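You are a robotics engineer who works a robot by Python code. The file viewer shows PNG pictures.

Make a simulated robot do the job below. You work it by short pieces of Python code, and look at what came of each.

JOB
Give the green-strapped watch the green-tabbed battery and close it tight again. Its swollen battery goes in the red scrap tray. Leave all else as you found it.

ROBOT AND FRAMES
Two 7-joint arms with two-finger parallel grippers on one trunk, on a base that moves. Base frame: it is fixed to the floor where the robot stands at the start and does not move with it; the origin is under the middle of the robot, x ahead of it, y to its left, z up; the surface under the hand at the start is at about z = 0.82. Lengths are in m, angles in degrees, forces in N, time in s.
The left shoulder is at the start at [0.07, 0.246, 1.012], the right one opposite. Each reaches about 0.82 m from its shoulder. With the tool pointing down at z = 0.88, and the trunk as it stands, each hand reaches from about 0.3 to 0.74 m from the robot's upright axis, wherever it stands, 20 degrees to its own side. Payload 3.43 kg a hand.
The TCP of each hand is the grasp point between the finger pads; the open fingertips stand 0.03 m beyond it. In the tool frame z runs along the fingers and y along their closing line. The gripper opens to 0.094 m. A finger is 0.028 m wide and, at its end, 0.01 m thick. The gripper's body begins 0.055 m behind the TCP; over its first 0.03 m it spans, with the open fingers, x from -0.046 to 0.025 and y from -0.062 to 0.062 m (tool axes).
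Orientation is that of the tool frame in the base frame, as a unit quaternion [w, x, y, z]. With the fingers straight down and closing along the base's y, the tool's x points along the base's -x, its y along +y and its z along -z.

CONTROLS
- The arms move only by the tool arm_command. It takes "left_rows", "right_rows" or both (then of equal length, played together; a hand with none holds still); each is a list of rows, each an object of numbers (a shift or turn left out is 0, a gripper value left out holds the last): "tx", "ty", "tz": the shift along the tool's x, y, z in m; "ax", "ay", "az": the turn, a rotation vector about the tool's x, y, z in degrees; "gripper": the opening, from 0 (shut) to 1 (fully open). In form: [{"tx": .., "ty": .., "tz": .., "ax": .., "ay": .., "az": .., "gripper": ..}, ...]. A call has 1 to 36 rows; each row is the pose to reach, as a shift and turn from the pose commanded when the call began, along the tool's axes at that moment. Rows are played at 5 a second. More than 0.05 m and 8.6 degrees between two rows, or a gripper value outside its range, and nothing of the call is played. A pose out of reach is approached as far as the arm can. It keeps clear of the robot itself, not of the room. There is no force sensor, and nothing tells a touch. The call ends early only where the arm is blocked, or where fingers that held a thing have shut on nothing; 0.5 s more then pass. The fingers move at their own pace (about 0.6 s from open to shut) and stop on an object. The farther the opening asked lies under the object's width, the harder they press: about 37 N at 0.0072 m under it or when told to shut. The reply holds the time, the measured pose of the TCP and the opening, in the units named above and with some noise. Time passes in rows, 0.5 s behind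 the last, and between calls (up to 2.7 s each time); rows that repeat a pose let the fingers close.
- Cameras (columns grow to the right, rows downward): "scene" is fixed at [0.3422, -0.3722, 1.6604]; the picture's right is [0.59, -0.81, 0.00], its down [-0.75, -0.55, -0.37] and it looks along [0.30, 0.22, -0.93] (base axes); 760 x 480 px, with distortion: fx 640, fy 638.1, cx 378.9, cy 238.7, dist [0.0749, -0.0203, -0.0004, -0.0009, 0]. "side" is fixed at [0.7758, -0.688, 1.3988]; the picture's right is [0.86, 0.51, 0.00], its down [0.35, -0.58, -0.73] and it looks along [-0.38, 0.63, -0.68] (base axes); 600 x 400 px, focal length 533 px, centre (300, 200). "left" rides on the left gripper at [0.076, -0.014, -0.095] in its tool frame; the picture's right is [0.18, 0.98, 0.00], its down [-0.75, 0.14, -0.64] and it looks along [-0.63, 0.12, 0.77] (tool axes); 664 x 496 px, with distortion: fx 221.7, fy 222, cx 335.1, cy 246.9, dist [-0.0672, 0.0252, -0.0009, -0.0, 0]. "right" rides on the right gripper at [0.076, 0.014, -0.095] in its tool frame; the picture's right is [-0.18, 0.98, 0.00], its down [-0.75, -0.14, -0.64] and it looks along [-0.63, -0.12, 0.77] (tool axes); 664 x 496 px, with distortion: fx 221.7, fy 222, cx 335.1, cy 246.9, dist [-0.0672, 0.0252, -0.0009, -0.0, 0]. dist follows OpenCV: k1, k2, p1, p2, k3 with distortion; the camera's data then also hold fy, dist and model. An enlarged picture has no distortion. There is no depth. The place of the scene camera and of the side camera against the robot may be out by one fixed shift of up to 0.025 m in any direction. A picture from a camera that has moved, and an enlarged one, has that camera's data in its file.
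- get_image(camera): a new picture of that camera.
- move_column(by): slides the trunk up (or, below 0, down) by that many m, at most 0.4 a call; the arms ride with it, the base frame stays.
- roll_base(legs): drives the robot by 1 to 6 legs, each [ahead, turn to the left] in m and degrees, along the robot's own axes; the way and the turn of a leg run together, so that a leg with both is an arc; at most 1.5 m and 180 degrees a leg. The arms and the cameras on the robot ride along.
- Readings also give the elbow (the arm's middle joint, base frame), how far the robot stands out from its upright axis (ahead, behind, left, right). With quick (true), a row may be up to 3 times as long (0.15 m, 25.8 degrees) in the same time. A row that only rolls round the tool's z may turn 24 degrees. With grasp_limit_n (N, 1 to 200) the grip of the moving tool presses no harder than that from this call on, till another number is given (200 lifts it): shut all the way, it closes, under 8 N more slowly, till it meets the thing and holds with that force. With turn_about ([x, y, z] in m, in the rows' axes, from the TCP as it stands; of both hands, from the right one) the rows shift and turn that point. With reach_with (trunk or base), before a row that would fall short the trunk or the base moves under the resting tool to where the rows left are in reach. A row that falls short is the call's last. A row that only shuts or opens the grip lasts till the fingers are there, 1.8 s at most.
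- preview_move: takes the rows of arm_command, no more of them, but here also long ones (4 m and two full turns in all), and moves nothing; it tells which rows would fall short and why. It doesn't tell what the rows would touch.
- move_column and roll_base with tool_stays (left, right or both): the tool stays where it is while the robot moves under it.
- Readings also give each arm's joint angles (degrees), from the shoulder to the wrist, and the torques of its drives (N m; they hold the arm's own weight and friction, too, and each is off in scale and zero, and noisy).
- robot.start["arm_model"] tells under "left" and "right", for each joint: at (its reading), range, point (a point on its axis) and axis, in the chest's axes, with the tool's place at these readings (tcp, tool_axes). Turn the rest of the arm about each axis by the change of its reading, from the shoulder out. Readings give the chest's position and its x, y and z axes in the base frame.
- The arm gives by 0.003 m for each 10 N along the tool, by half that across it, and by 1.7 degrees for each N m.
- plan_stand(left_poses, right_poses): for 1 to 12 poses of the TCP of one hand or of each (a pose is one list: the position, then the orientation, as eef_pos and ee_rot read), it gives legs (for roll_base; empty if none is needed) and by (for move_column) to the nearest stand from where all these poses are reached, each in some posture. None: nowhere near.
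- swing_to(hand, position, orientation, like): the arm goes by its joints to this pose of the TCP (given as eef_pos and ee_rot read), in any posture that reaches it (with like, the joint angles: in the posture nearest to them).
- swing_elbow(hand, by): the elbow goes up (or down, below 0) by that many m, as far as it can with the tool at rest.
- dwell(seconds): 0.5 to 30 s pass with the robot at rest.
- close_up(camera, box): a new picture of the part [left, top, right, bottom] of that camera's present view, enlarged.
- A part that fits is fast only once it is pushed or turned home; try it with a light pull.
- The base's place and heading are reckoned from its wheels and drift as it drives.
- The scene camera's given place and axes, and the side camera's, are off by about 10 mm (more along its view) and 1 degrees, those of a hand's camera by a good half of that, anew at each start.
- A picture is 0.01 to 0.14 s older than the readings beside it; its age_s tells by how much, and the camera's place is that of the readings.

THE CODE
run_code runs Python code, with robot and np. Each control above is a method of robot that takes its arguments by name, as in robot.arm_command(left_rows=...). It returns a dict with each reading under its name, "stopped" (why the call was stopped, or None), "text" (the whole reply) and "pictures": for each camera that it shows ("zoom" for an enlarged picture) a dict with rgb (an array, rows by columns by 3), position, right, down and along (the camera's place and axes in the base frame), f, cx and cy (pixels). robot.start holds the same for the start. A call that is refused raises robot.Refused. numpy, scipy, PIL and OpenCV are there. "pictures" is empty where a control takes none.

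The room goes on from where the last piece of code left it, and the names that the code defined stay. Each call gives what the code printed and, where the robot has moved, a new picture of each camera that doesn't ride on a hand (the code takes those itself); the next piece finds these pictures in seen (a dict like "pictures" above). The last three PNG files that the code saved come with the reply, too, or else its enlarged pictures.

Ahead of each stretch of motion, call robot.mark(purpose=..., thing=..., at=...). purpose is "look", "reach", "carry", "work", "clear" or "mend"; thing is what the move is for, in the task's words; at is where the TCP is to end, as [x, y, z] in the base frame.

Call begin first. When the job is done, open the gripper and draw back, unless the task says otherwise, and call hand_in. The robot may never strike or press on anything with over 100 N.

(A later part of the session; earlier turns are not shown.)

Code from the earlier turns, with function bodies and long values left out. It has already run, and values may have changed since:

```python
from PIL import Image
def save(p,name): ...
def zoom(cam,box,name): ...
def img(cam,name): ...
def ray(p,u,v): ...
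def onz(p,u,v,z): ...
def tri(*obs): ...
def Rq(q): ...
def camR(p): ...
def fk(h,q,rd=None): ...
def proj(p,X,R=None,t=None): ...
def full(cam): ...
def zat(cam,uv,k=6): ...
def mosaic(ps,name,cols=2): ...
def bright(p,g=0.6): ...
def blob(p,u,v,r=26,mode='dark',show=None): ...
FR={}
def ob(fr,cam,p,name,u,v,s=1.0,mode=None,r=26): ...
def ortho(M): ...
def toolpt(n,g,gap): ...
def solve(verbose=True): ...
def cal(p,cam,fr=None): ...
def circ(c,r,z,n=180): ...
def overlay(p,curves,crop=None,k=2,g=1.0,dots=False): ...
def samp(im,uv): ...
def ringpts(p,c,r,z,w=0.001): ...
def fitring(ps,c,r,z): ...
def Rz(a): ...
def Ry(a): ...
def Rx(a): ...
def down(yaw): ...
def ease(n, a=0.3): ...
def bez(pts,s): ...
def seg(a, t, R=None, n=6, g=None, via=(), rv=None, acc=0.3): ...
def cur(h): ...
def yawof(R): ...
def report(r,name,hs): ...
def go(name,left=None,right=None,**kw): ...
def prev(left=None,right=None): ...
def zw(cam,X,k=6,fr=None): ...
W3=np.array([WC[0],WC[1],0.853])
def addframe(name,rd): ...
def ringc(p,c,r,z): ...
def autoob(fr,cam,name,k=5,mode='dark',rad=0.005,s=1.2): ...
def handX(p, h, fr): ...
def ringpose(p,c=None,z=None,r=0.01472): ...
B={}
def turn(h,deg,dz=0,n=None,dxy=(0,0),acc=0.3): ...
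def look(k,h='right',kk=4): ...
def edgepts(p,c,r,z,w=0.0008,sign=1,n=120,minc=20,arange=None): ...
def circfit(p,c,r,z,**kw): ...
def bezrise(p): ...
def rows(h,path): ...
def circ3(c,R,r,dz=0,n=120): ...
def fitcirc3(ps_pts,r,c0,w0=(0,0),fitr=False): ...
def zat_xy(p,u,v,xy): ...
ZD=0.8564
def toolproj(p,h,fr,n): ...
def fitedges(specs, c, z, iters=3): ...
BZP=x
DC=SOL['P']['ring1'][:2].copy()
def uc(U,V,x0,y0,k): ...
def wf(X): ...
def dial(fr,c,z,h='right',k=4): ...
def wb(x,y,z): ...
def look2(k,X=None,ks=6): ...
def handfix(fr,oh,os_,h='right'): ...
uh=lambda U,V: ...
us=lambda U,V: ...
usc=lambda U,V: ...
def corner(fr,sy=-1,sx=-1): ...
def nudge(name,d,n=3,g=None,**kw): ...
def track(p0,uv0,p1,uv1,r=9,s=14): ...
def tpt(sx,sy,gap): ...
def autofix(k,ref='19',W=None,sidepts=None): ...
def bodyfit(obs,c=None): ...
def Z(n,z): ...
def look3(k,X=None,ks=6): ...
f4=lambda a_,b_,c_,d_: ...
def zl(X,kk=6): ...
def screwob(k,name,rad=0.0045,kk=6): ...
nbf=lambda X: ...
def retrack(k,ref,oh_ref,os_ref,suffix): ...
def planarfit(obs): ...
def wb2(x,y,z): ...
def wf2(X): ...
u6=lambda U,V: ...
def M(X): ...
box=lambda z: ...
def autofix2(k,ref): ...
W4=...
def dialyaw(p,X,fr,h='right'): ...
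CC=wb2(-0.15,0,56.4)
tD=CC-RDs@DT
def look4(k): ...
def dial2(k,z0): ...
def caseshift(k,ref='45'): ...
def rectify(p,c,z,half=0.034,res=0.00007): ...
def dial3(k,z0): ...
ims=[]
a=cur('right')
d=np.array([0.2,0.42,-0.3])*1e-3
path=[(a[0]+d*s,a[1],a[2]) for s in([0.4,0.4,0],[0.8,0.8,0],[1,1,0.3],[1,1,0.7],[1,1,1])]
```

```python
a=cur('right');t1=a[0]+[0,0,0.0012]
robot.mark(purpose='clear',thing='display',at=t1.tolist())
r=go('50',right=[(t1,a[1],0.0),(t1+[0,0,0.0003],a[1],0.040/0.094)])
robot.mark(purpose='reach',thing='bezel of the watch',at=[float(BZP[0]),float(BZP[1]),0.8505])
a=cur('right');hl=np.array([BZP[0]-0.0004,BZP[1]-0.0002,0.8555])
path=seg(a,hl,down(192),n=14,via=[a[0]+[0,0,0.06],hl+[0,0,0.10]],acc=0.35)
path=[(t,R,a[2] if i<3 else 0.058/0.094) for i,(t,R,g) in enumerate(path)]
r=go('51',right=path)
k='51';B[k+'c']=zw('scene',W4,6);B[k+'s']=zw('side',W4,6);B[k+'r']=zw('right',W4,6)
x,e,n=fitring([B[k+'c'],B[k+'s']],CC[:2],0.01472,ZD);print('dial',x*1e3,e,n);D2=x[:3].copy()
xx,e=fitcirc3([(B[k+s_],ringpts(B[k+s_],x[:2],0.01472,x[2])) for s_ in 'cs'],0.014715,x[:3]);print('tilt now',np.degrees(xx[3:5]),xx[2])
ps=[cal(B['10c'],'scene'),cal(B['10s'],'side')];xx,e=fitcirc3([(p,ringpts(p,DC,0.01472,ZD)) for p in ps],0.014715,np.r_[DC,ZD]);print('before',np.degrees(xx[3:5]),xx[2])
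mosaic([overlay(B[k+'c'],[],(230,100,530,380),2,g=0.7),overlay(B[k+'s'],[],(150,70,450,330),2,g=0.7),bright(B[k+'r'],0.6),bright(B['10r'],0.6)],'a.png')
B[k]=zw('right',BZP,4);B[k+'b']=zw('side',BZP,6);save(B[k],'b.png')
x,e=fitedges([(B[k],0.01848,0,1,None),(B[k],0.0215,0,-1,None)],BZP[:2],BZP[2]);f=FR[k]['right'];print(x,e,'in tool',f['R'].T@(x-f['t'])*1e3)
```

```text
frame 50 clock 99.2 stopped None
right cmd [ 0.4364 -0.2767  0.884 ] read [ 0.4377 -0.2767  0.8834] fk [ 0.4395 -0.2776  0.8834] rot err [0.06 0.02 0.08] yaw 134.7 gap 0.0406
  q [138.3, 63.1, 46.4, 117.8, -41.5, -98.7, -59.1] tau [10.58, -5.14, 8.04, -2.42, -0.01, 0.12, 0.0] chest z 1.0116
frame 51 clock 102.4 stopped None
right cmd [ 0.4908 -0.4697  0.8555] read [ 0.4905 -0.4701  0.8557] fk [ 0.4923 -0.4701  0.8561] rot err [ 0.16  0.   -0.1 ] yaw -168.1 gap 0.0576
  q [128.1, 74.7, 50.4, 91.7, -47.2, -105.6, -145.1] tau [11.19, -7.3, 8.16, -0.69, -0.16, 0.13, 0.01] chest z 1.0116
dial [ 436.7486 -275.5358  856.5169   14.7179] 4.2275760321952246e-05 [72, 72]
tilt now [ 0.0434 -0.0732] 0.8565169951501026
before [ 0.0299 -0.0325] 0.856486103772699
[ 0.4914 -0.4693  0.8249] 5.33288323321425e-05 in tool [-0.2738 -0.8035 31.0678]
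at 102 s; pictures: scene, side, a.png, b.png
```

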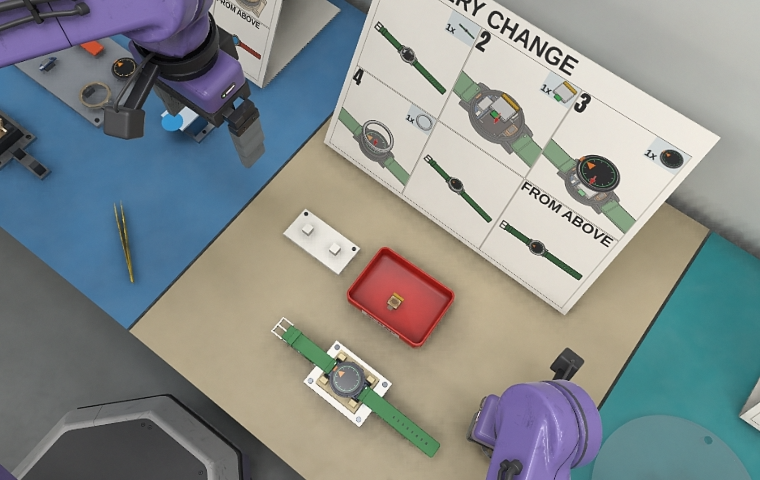

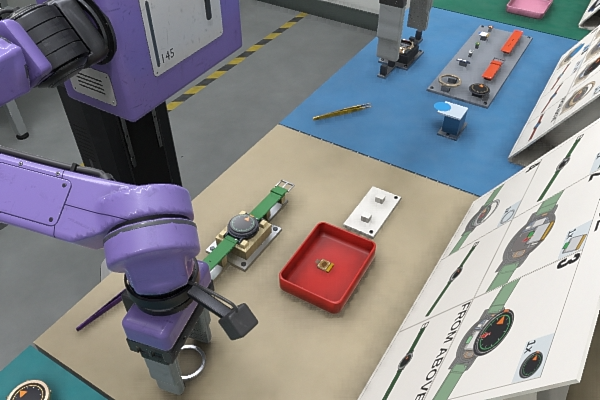

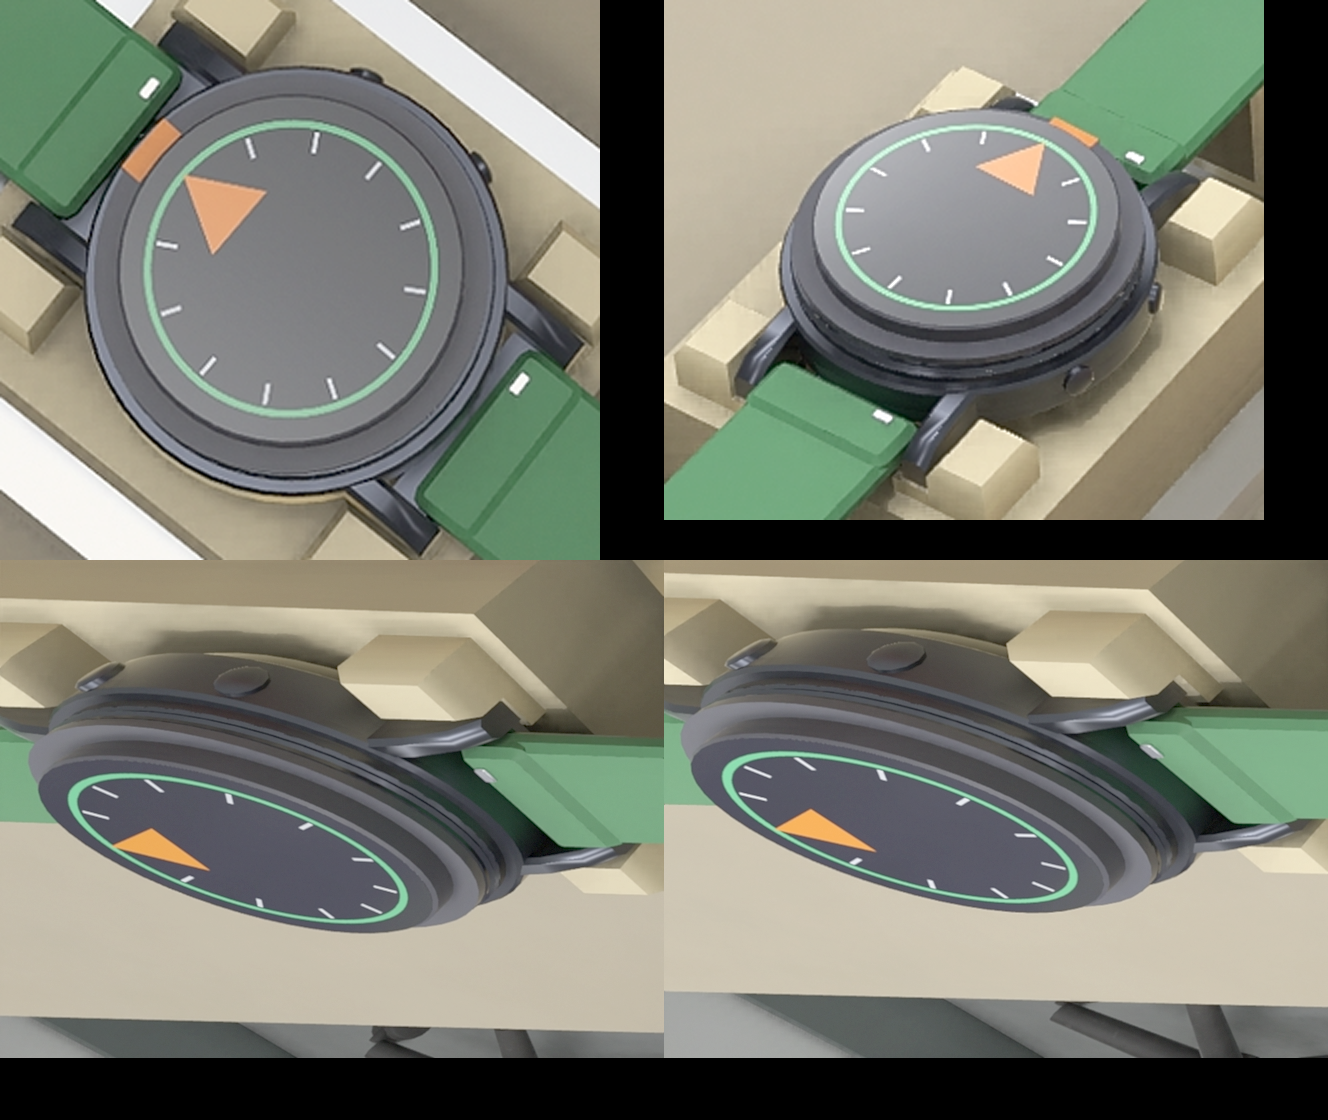

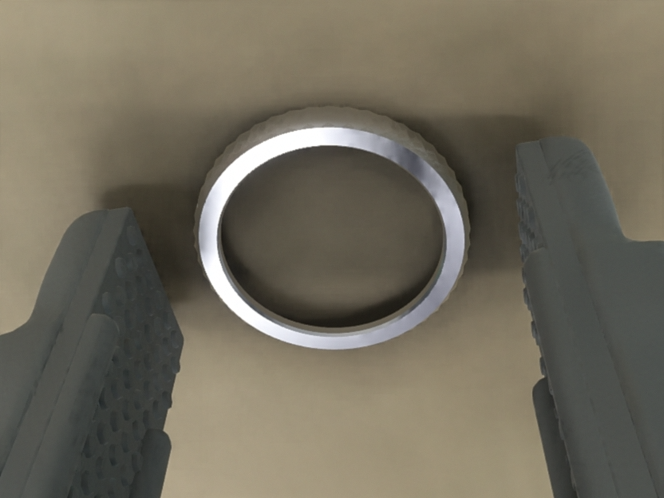

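```python
a=cur('right');t1=a[0]+a[1]@np.array([-0.0003,-0.0007,0.0056])
path=seg(a,t1,n=3,g=0.051/0.094);path+=[(t1,a[1],0.0)]
r=go('52',right=path,grasp_limit_n=25)
k='52';B[k]=zw('right',BZP,4);save(B[k],'b.png')
x,e=fitedges([(B[k],0.01848,0,1,None),(B[k],0.0215,0,-1,None)],BZP[:2],BZP[2]);f=FR[k]['right'];ZT=f['R'].T@(x-f['t']);print(x,e,'in tool',ZT*1e3)
RB=down(242)
hl=np.array([D2[0]-0.0003,D2[1],D2[2]+0.0075])-RB@ZT;a=cur('right')
pathB=seg(a,hl,n=14,rv=np.array([0,0,np.radians(50)]),via=[a[0]+[0,0,0.11],hl+[0,0,0.05]],acc=0.35)
pr=prev(right=pathB)
```

```text
frame 52 clock 104.2 stopped None
right cmd [ 0.4903 -0.4691  0.8499] read [ 0.4903 -0.4696  0.8489] fk [ 0.492  -0.4701  0.8499] rot err [ 0.21  0.16 -0.11] yaw -168.1 gap 0.0442
  q [127.5, 74.7, 50.1, 91.7, -47.7, -104.6, -145.6] tau [11.21, -6.78, 8.21, -1.38, -0.1, 0.14, 0.0] chest z 1.0116
[ 0.4911 -0.4699  0.8245] 6.98035563737702e-05 in tool [-0.3539 -0.1113 25.1048]
every row is in reach
at 104 s; pictures: scene, side, b.png
```

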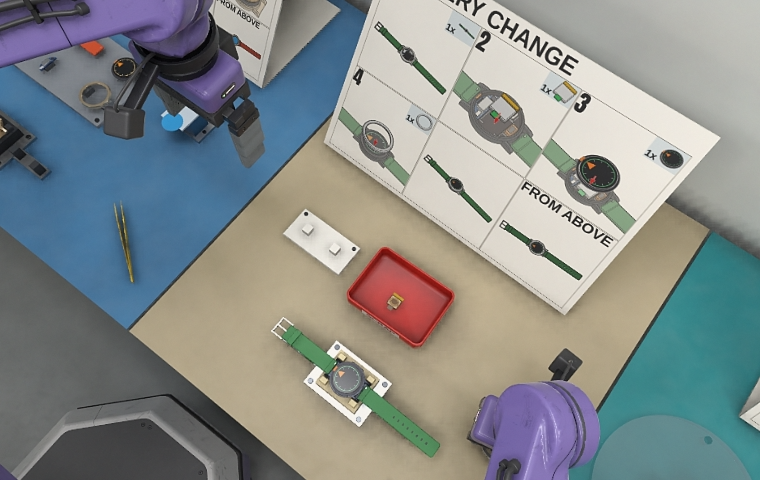

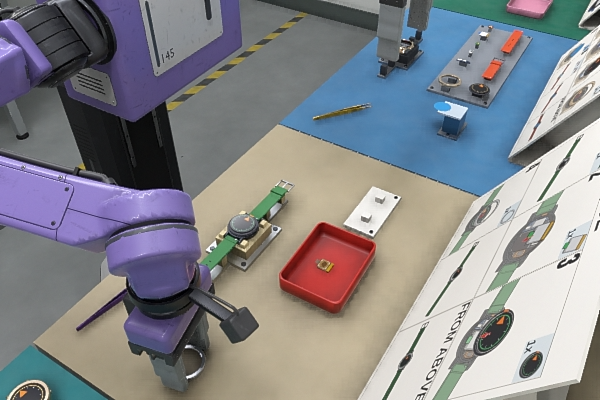

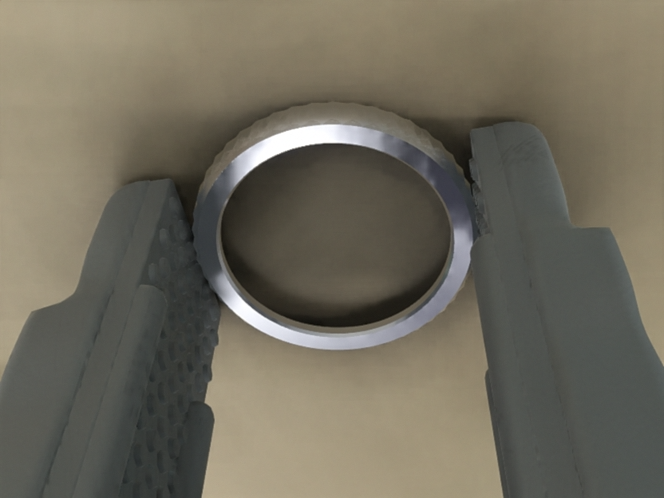

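```python
robot.mark(purpose='carry',thing='bezel, back onto the watch',at=(hl-[0,0,0.006]).tolist())
r=go('53',right=pathB)
def bez2(k,show=True):
    B[k]=zw('right',W3+[0,0,0.003],4.5);B[k+'s']=zw('side',W3,6);p=B[k];f=FR[k]['right']
    X,n=ringpose(p,D2[:2],D2[2])
    c0=f['t']+f['R']@ZT
    x,e=fitedges([(p,0.01848,0,1,np.arange(-80,81,3)+yawof(f['R'])+180)]+[(p,0.0215,0,sg,None) for sg in(1,-1)],c0[:2],c0[2],2)
    print('dial',X,n,'dial in tool',(f['R'].T@(X-f['t'])*1e3).round(2),'bezel in tool',(f['R'].T@(x-f['t'])*1e3).round(2),'bezel-dial (held pose)',((c0-X)*1e3).round(2))
    Image.fromarray(overlay(p,[circ3(c0,f['R'],0.01848),circ3(c0,f['R'],0.0215)],(110,50,550,430),3,g=0.7,dots=True)).save('a.png');Image.fromarray(overlay(B[k+'s'],[],(150,70,450,330),3,g=0.7)).save('b.png')
    return X,c0
X,c0=bez2('53')
```

```text
frame 53 clock 107.4 stopped None
right cmd [ 0.4367 -0.2753  0.8891] read [ 0.4366 -0.275   0.8895] fk [ 0.4377 -0.2754  0.8882] rot err [-0.07  0.07 -0.16] yaw -118.2 gap 0.0442
  q [127.7, 66.5, 59.5, 118.0, -41.6, -106.2, -160.9] tau [11.02, -4.07, 8.05, -1.99, -0.15, 0.09, 0.03] chest z 1.012
code25:9: RuntimeWarning: invalid value encountered in divide
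  out.append((uv*d[:,None]).sum(0)/d.sum())
Traceback (most recent call last):
  File "code92", line 12, in <module>
    X,c0=bez2('53')
         ~~~~^^^^^^
  File "code92", line 8, in bez2
    x,e=fitedges([(p,0.01848,0,1,np.arange(-80,81,3)+yawof(f['R'])+180)]+[(p,0.0215,0,sg,None) for sg in(1,-1)],c0[:2],c0[2],2)
        ~~~~~~~~^^^^^^^^^^^^^^^^^^^^^^^^^^^^^^^^^^^^^^^^^^^^^^^^^^^^^^^^^^^^^^^^^^^^^^^^^^^^^^^^^^^^^^^^^^^^^^^^^^^^^^^^^^^^^^^
  File "code39", line 10, in fitedges
    s=least_squares(f,[c[0],c[1],z],x_scale=1e-3,loss='cauchy',f_scale=1.5e-4);c=s.x[:2];z=s.x[2]
ValueError: Residuals are not finite in the initial point.
at 107 s; pictures: scene, side, 335_zoom.png, 336_zoom.png
```

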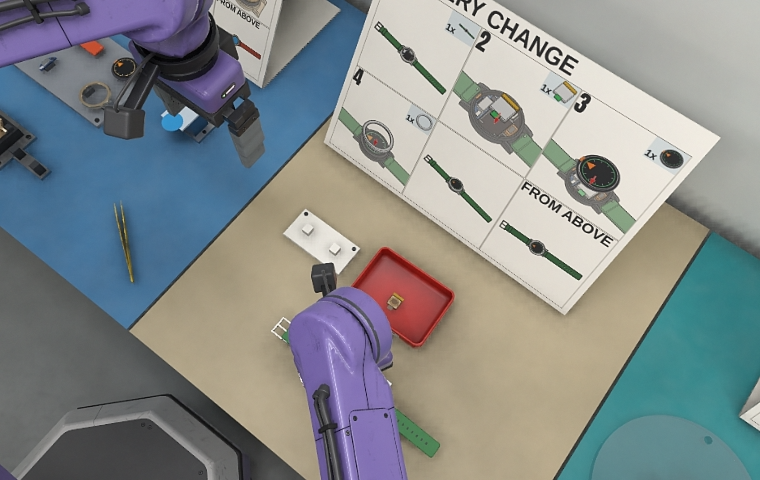

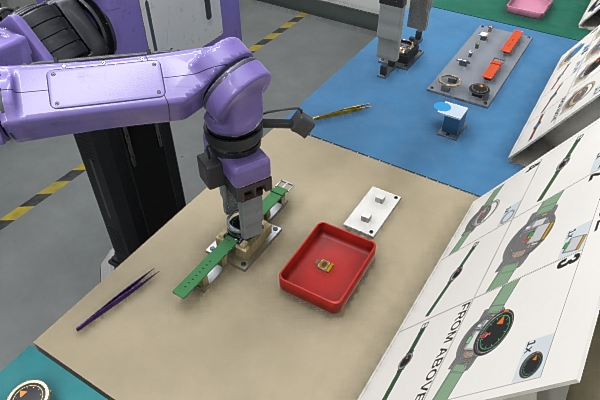

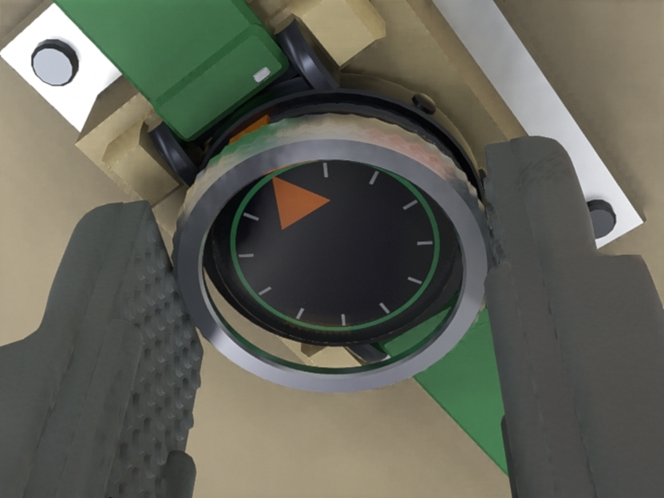

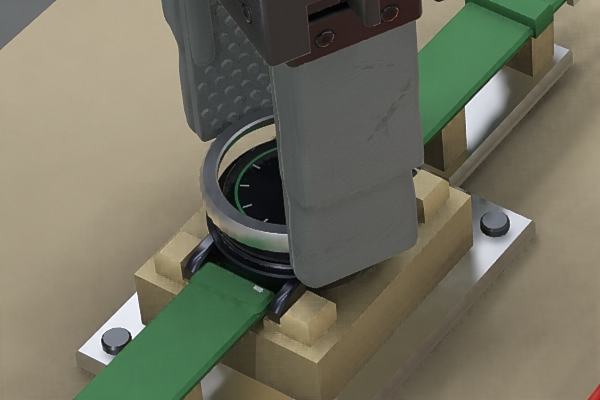

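```python
def bez2(k,new=True):
    if new:B[k]=zw('right',W3+[0,0,0.003],4.5);B[k+'s']=zw('side',W3,6)
    p=B[k];f=FR[k]['right']
    X,n=ringpose(p,D2[:2],D2[2]);c0=f['t']+f['R']@ZT
    print('dial',X,n,'dial in tool',(f['R'].T@(X-f['t'])*1e3).round(2),'bezel-dial (held pose)',((c0-X)*1e3).round(2))
    Image.fromarray(overlay(p,[circ3(c0,f['R'],0.01848),circ3(c0,f['R'],0.0215),circ(X,0.01472,X[2],60)],(110,50,550,430),3,g=0.7,dots=True)).save('a.png')
    c1=D2+c0-X
    Image.fromarray(overlay(B[k+'s'],[circ3(c1,f['R'],0.01848),circ3(c1,f['R'],0.0215),circ(D2,0.01472,D2[2],60)],(150,70,450,330),4,g=0.7,dots=True)).save('b.png')
    return X,c0
X,c0=bez2('53',False)
```

```text
dial [ 0.4375 -0.2756  0.8564] 60 dial in tool [-0.19  0.16 32.15] bezel-dial (held pose) [-0.3  -0.01  7.05]
at 107 s; pictures: a.png, b.png
```

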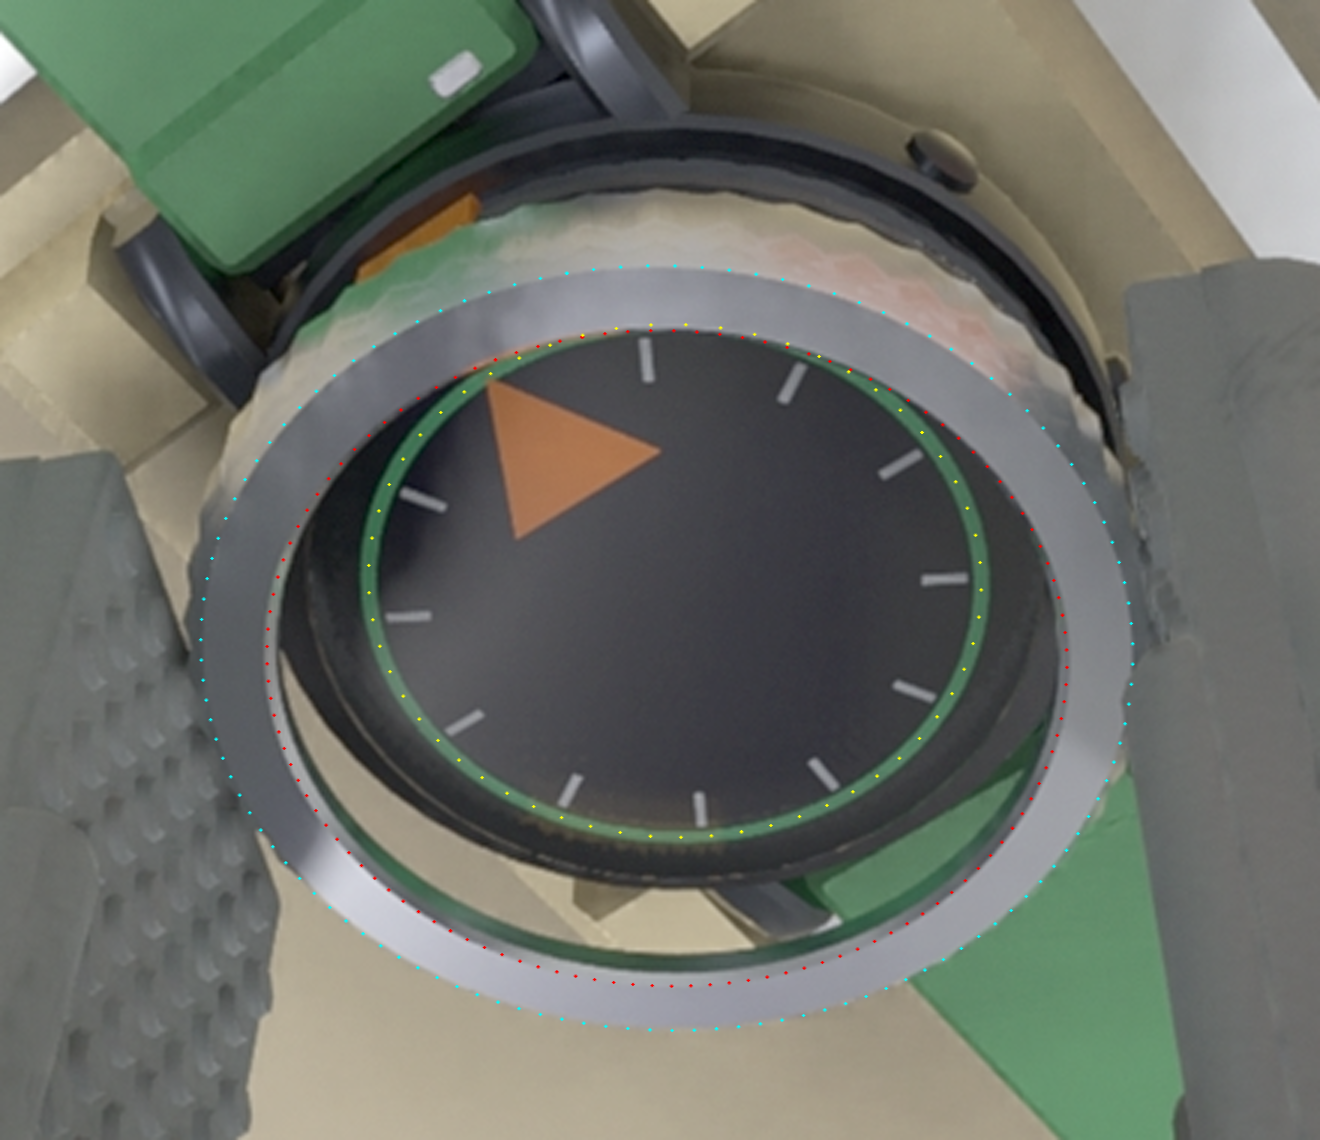

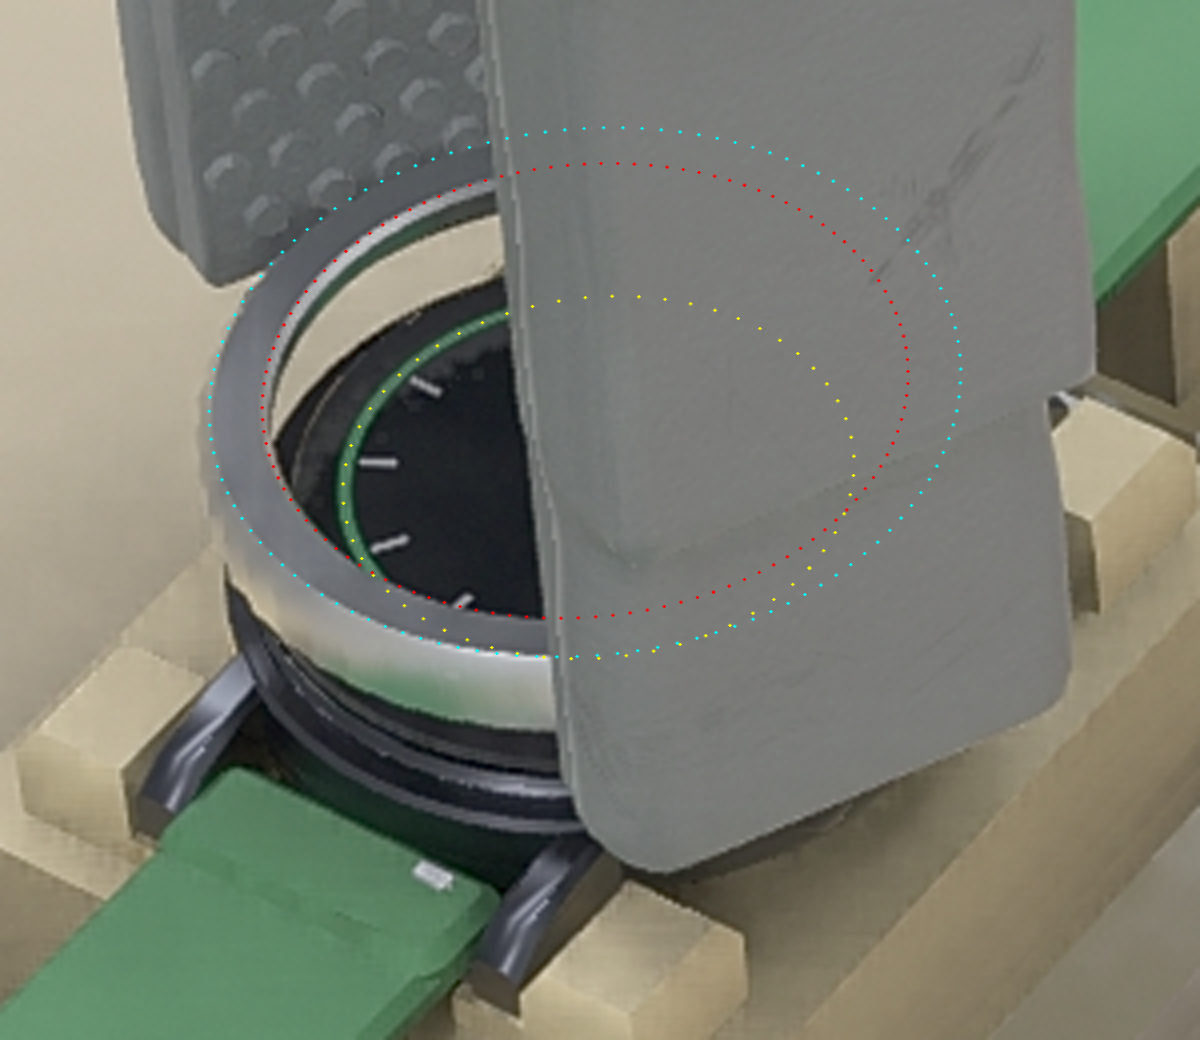

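```python
r=nudge('54',[0.05,0.35,-4.0],4);X,c0=bez2('54')
```

```text
frame 54 clock 108.4 stopped None
right cmd [ 0.4368 -0.2749  0.8851] read [ 0.4376 -0.274   0.8863] fk [ 0.4374 -0.2746  0.8854] rot err [-0.06  0.06 -0.13] yaw -118.1 gap 0.0442
  q [127.4, 66.5, 59.4, 118.2, -42.1, -105.7, -161.0] tau [10.76, -3.5, 7.73, -1.52, -0.18, 0.12, 0.02] chest z 1.012
dial [ 0.4376 -0.2754  0.8562] 72 dial in tool [-0.74  0.61 29.42] bezel-dial (held pose) [-0.45  0.69  4.31]
at 108 s; pictures: scene, side, a.png, b.png
```

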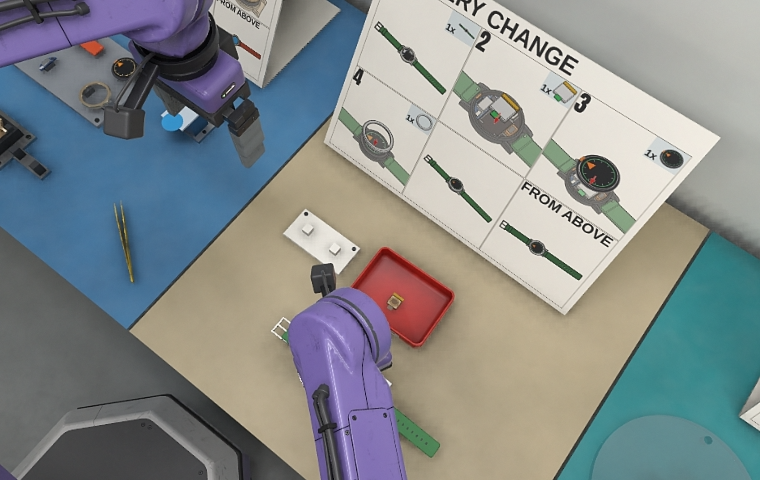

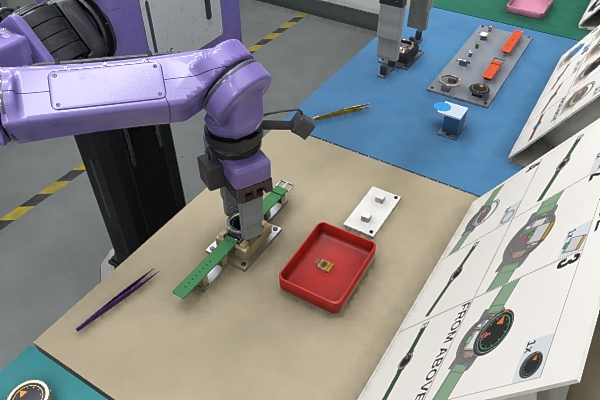

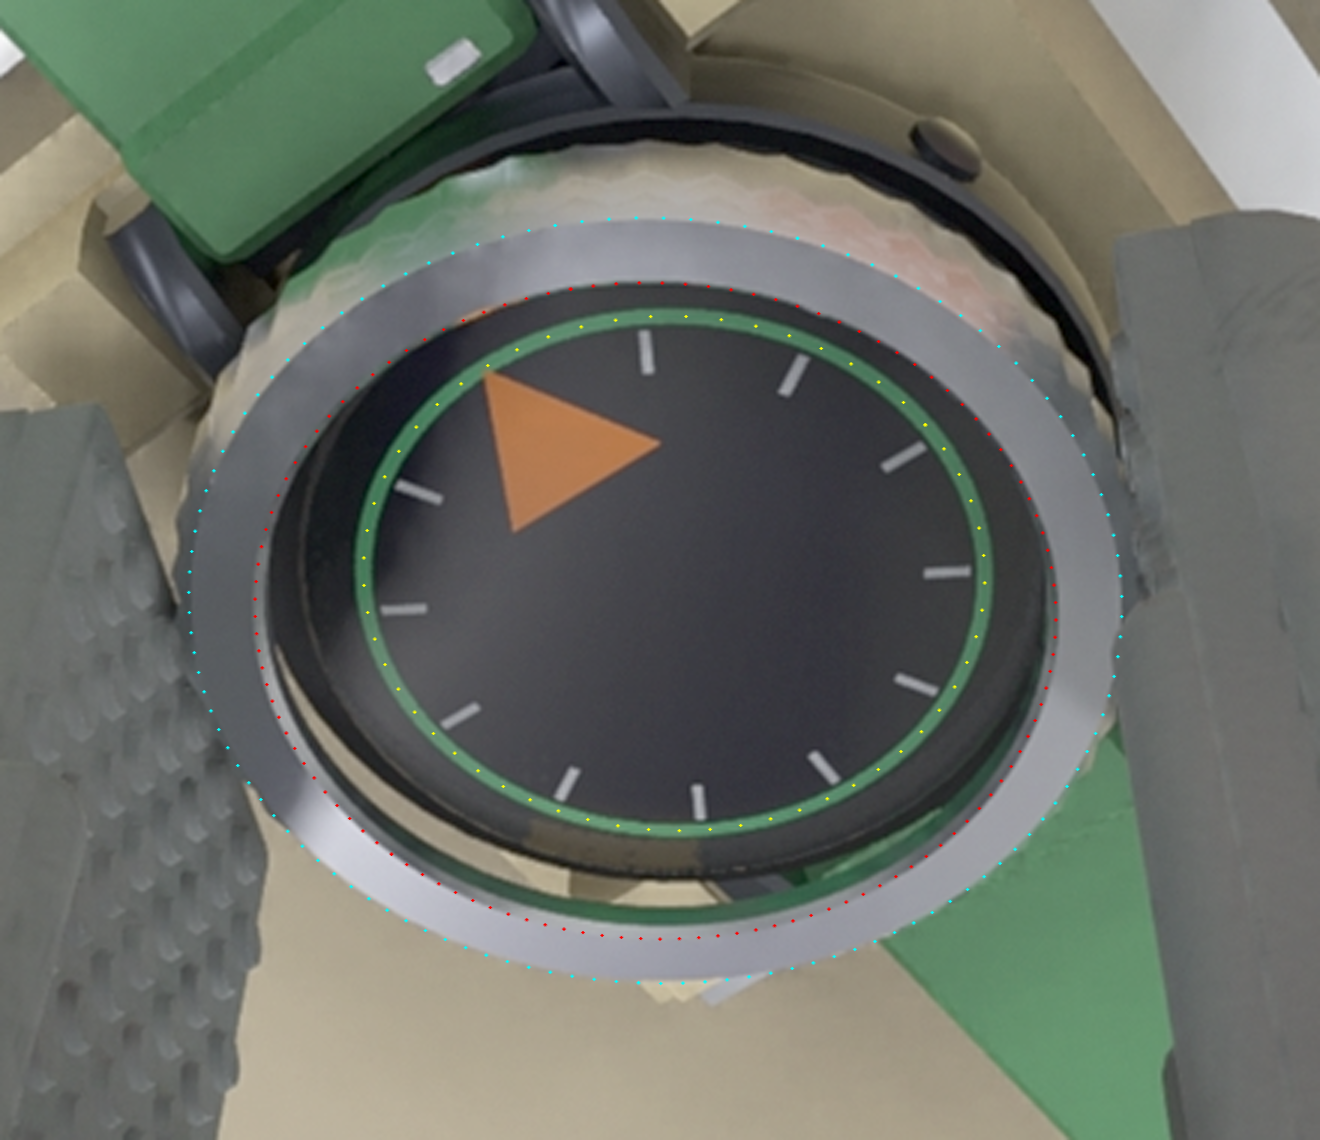

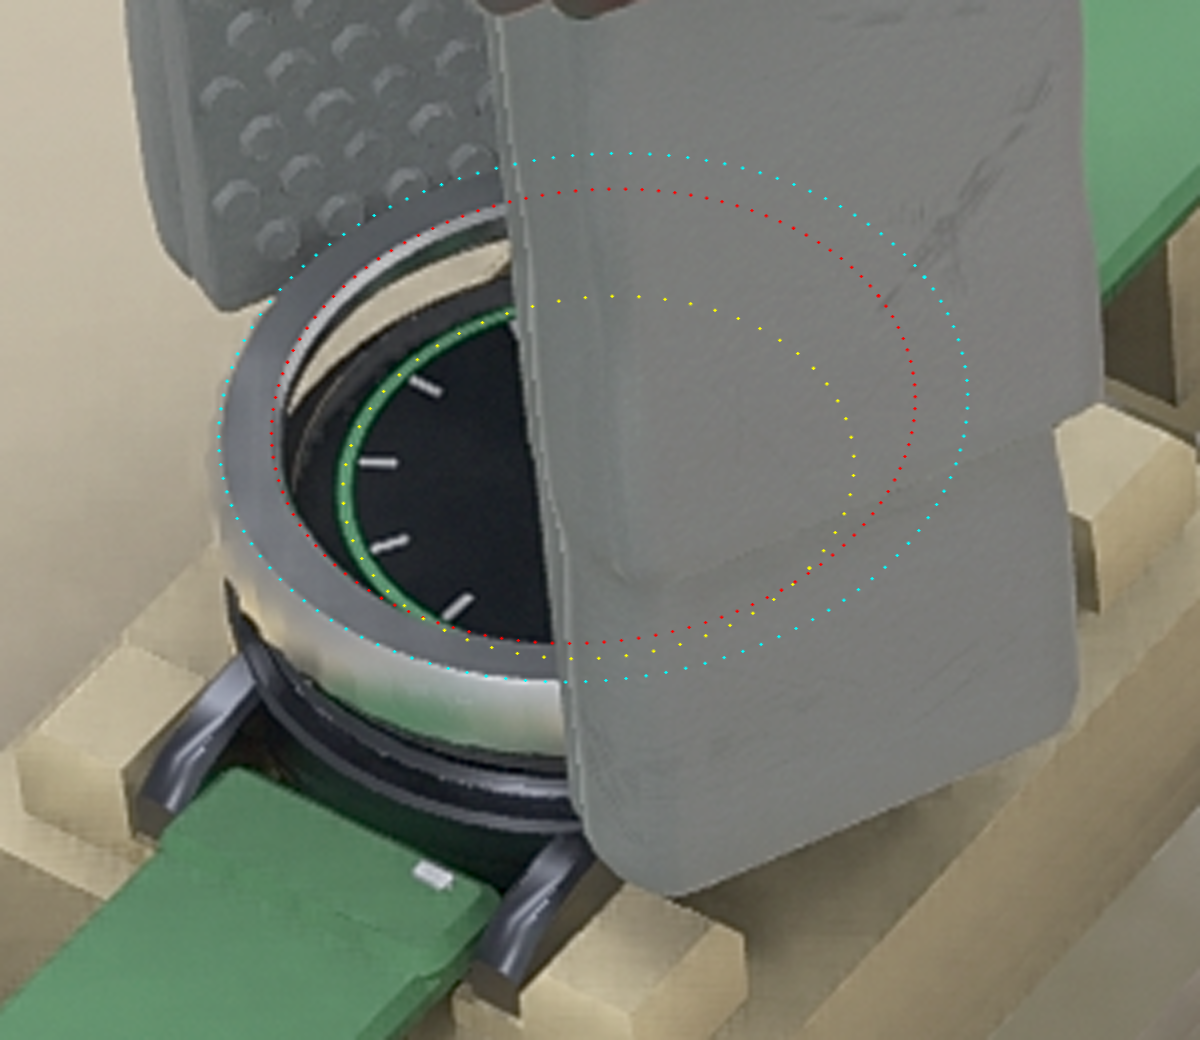

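```python
r=nudge('55',[0.55,-0.8,-1.2],4);X,c0=bez2('55')
```

```text
frame 55 clock 109.4 stopped None
right cmd [ 0.4373 -0.2757  0.8839] read [ 0.4377 -0.2765  0.8856] fk [ 0.4382 -0.2755  0.8851] rot err [-0.08  0.05 -0.13] yaw -118.1 gap 0.0442
  q [127.3, 66.5, 59.4, 118.0, -42.2, -105.7, -161.2] tau [11.09, -3.62, 7.87, -1.77, -0.13, 0.07, 0.03] chest z 1.012
dial [ 0.4374 -0.2754  0.8566] 72 dial in tool [-0.02 -0.82 28.69] bezel-dial (held pose) [ 0.47 -0.62  3.59]
at 109 s; pictures: scene, side, a.png, b.png
```

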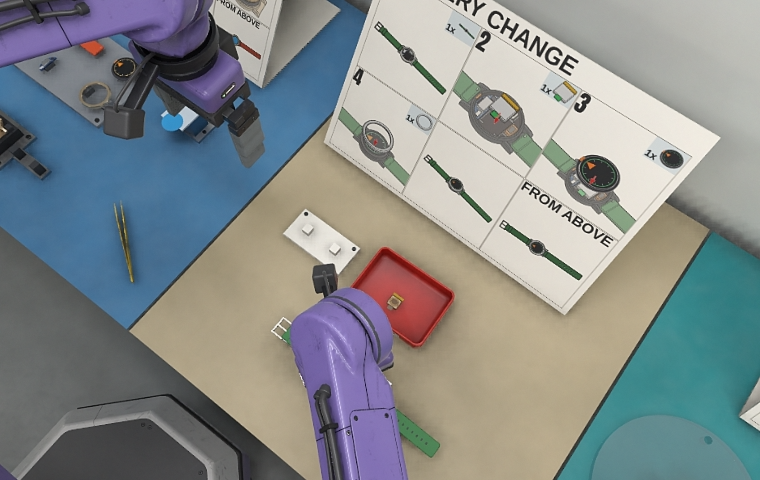

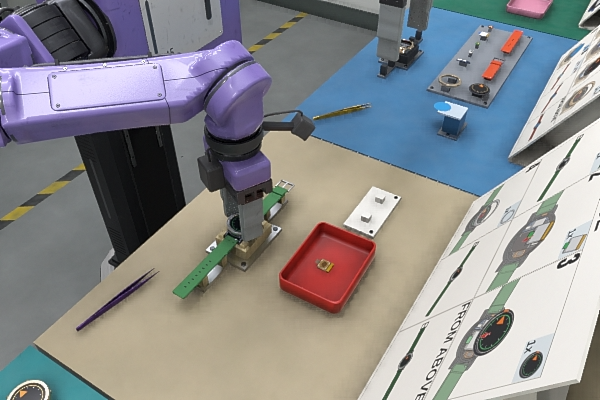

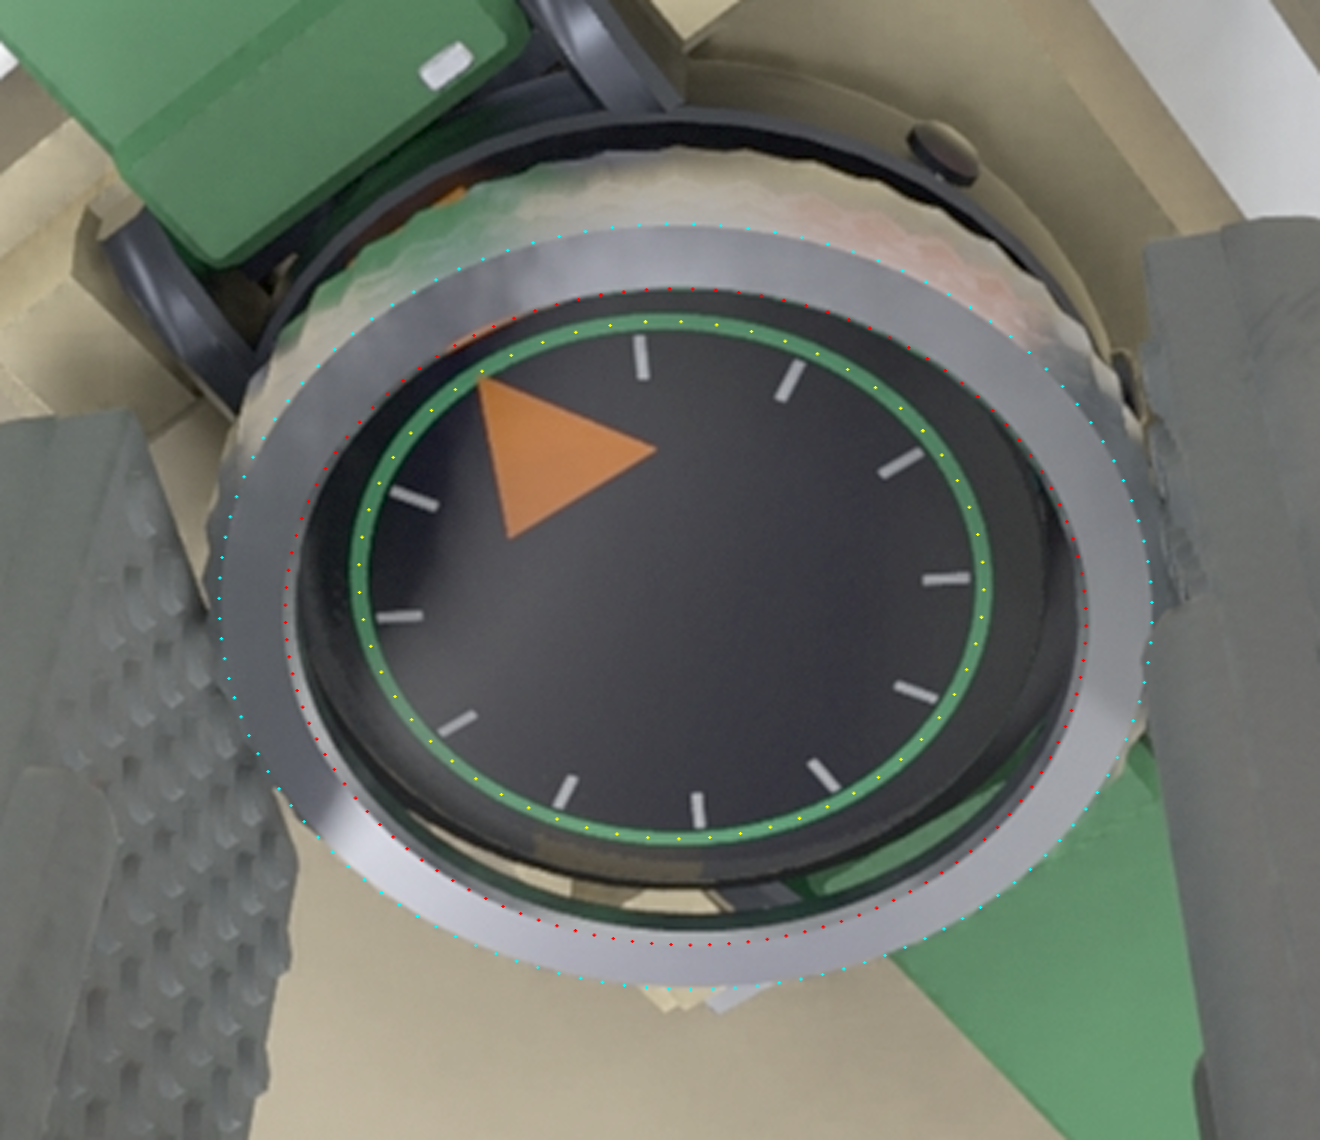

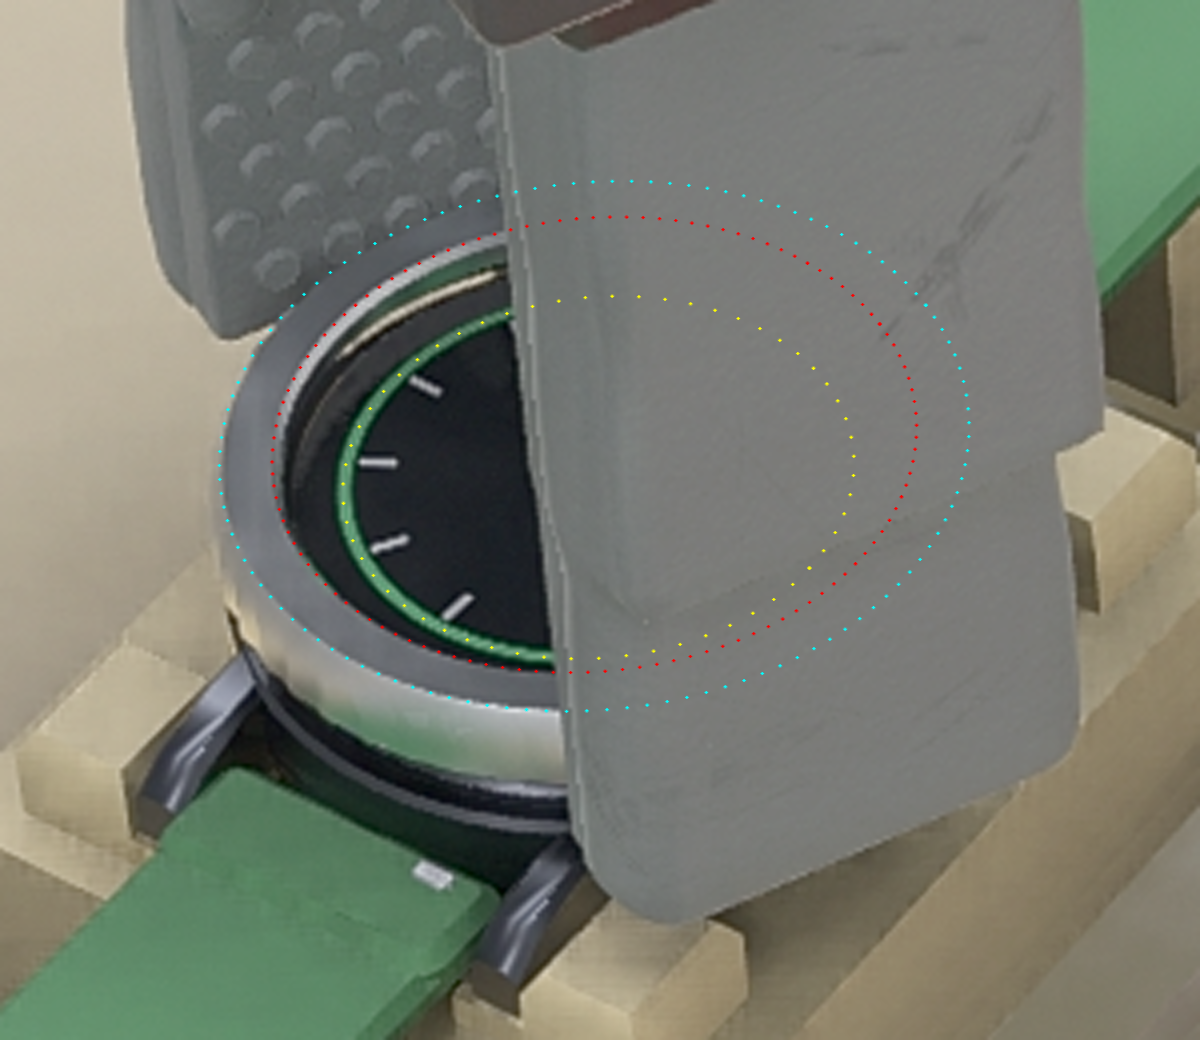

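```python
a=cur('right');d=np.array([-0.28,0.38,-1.2])*1e-3
path=[(a[0]+d*s,a[1],a[2]) for s in([1,1,0.2],[1,1,0.5],[1,1,0.8],[1,1,1])]
r=go('56',right=path);X,c0=bez2('56')
```

```text
frame 56 clock 110.3 stopped None
right cmd [ 0.437  -0.2754  0.8827] read [ 0.4389 -0.2757  0.884 ] fk [ 0.4387 -0.275   0.8839] rot err [-0.09  0.01 -0.09] yaw -118.1 gap 0.0442
  q [127.1, 66.4, 59.4, 118.0, -42.5, -105.4, -161.3] tau [11.65, -3.65, 7.89, -1.74, -0.07, -0.04, 0.05] chest z 1.012
dial [ 0.4383 -0.2753  0.8565] 72 dial in tool [-0.34 -0.29 27.4 ] bezel-dial (held pose) [ 0.15 -0.09  2.3 ]
at 110 s; pictures: scene, side, a.png, b.png
```

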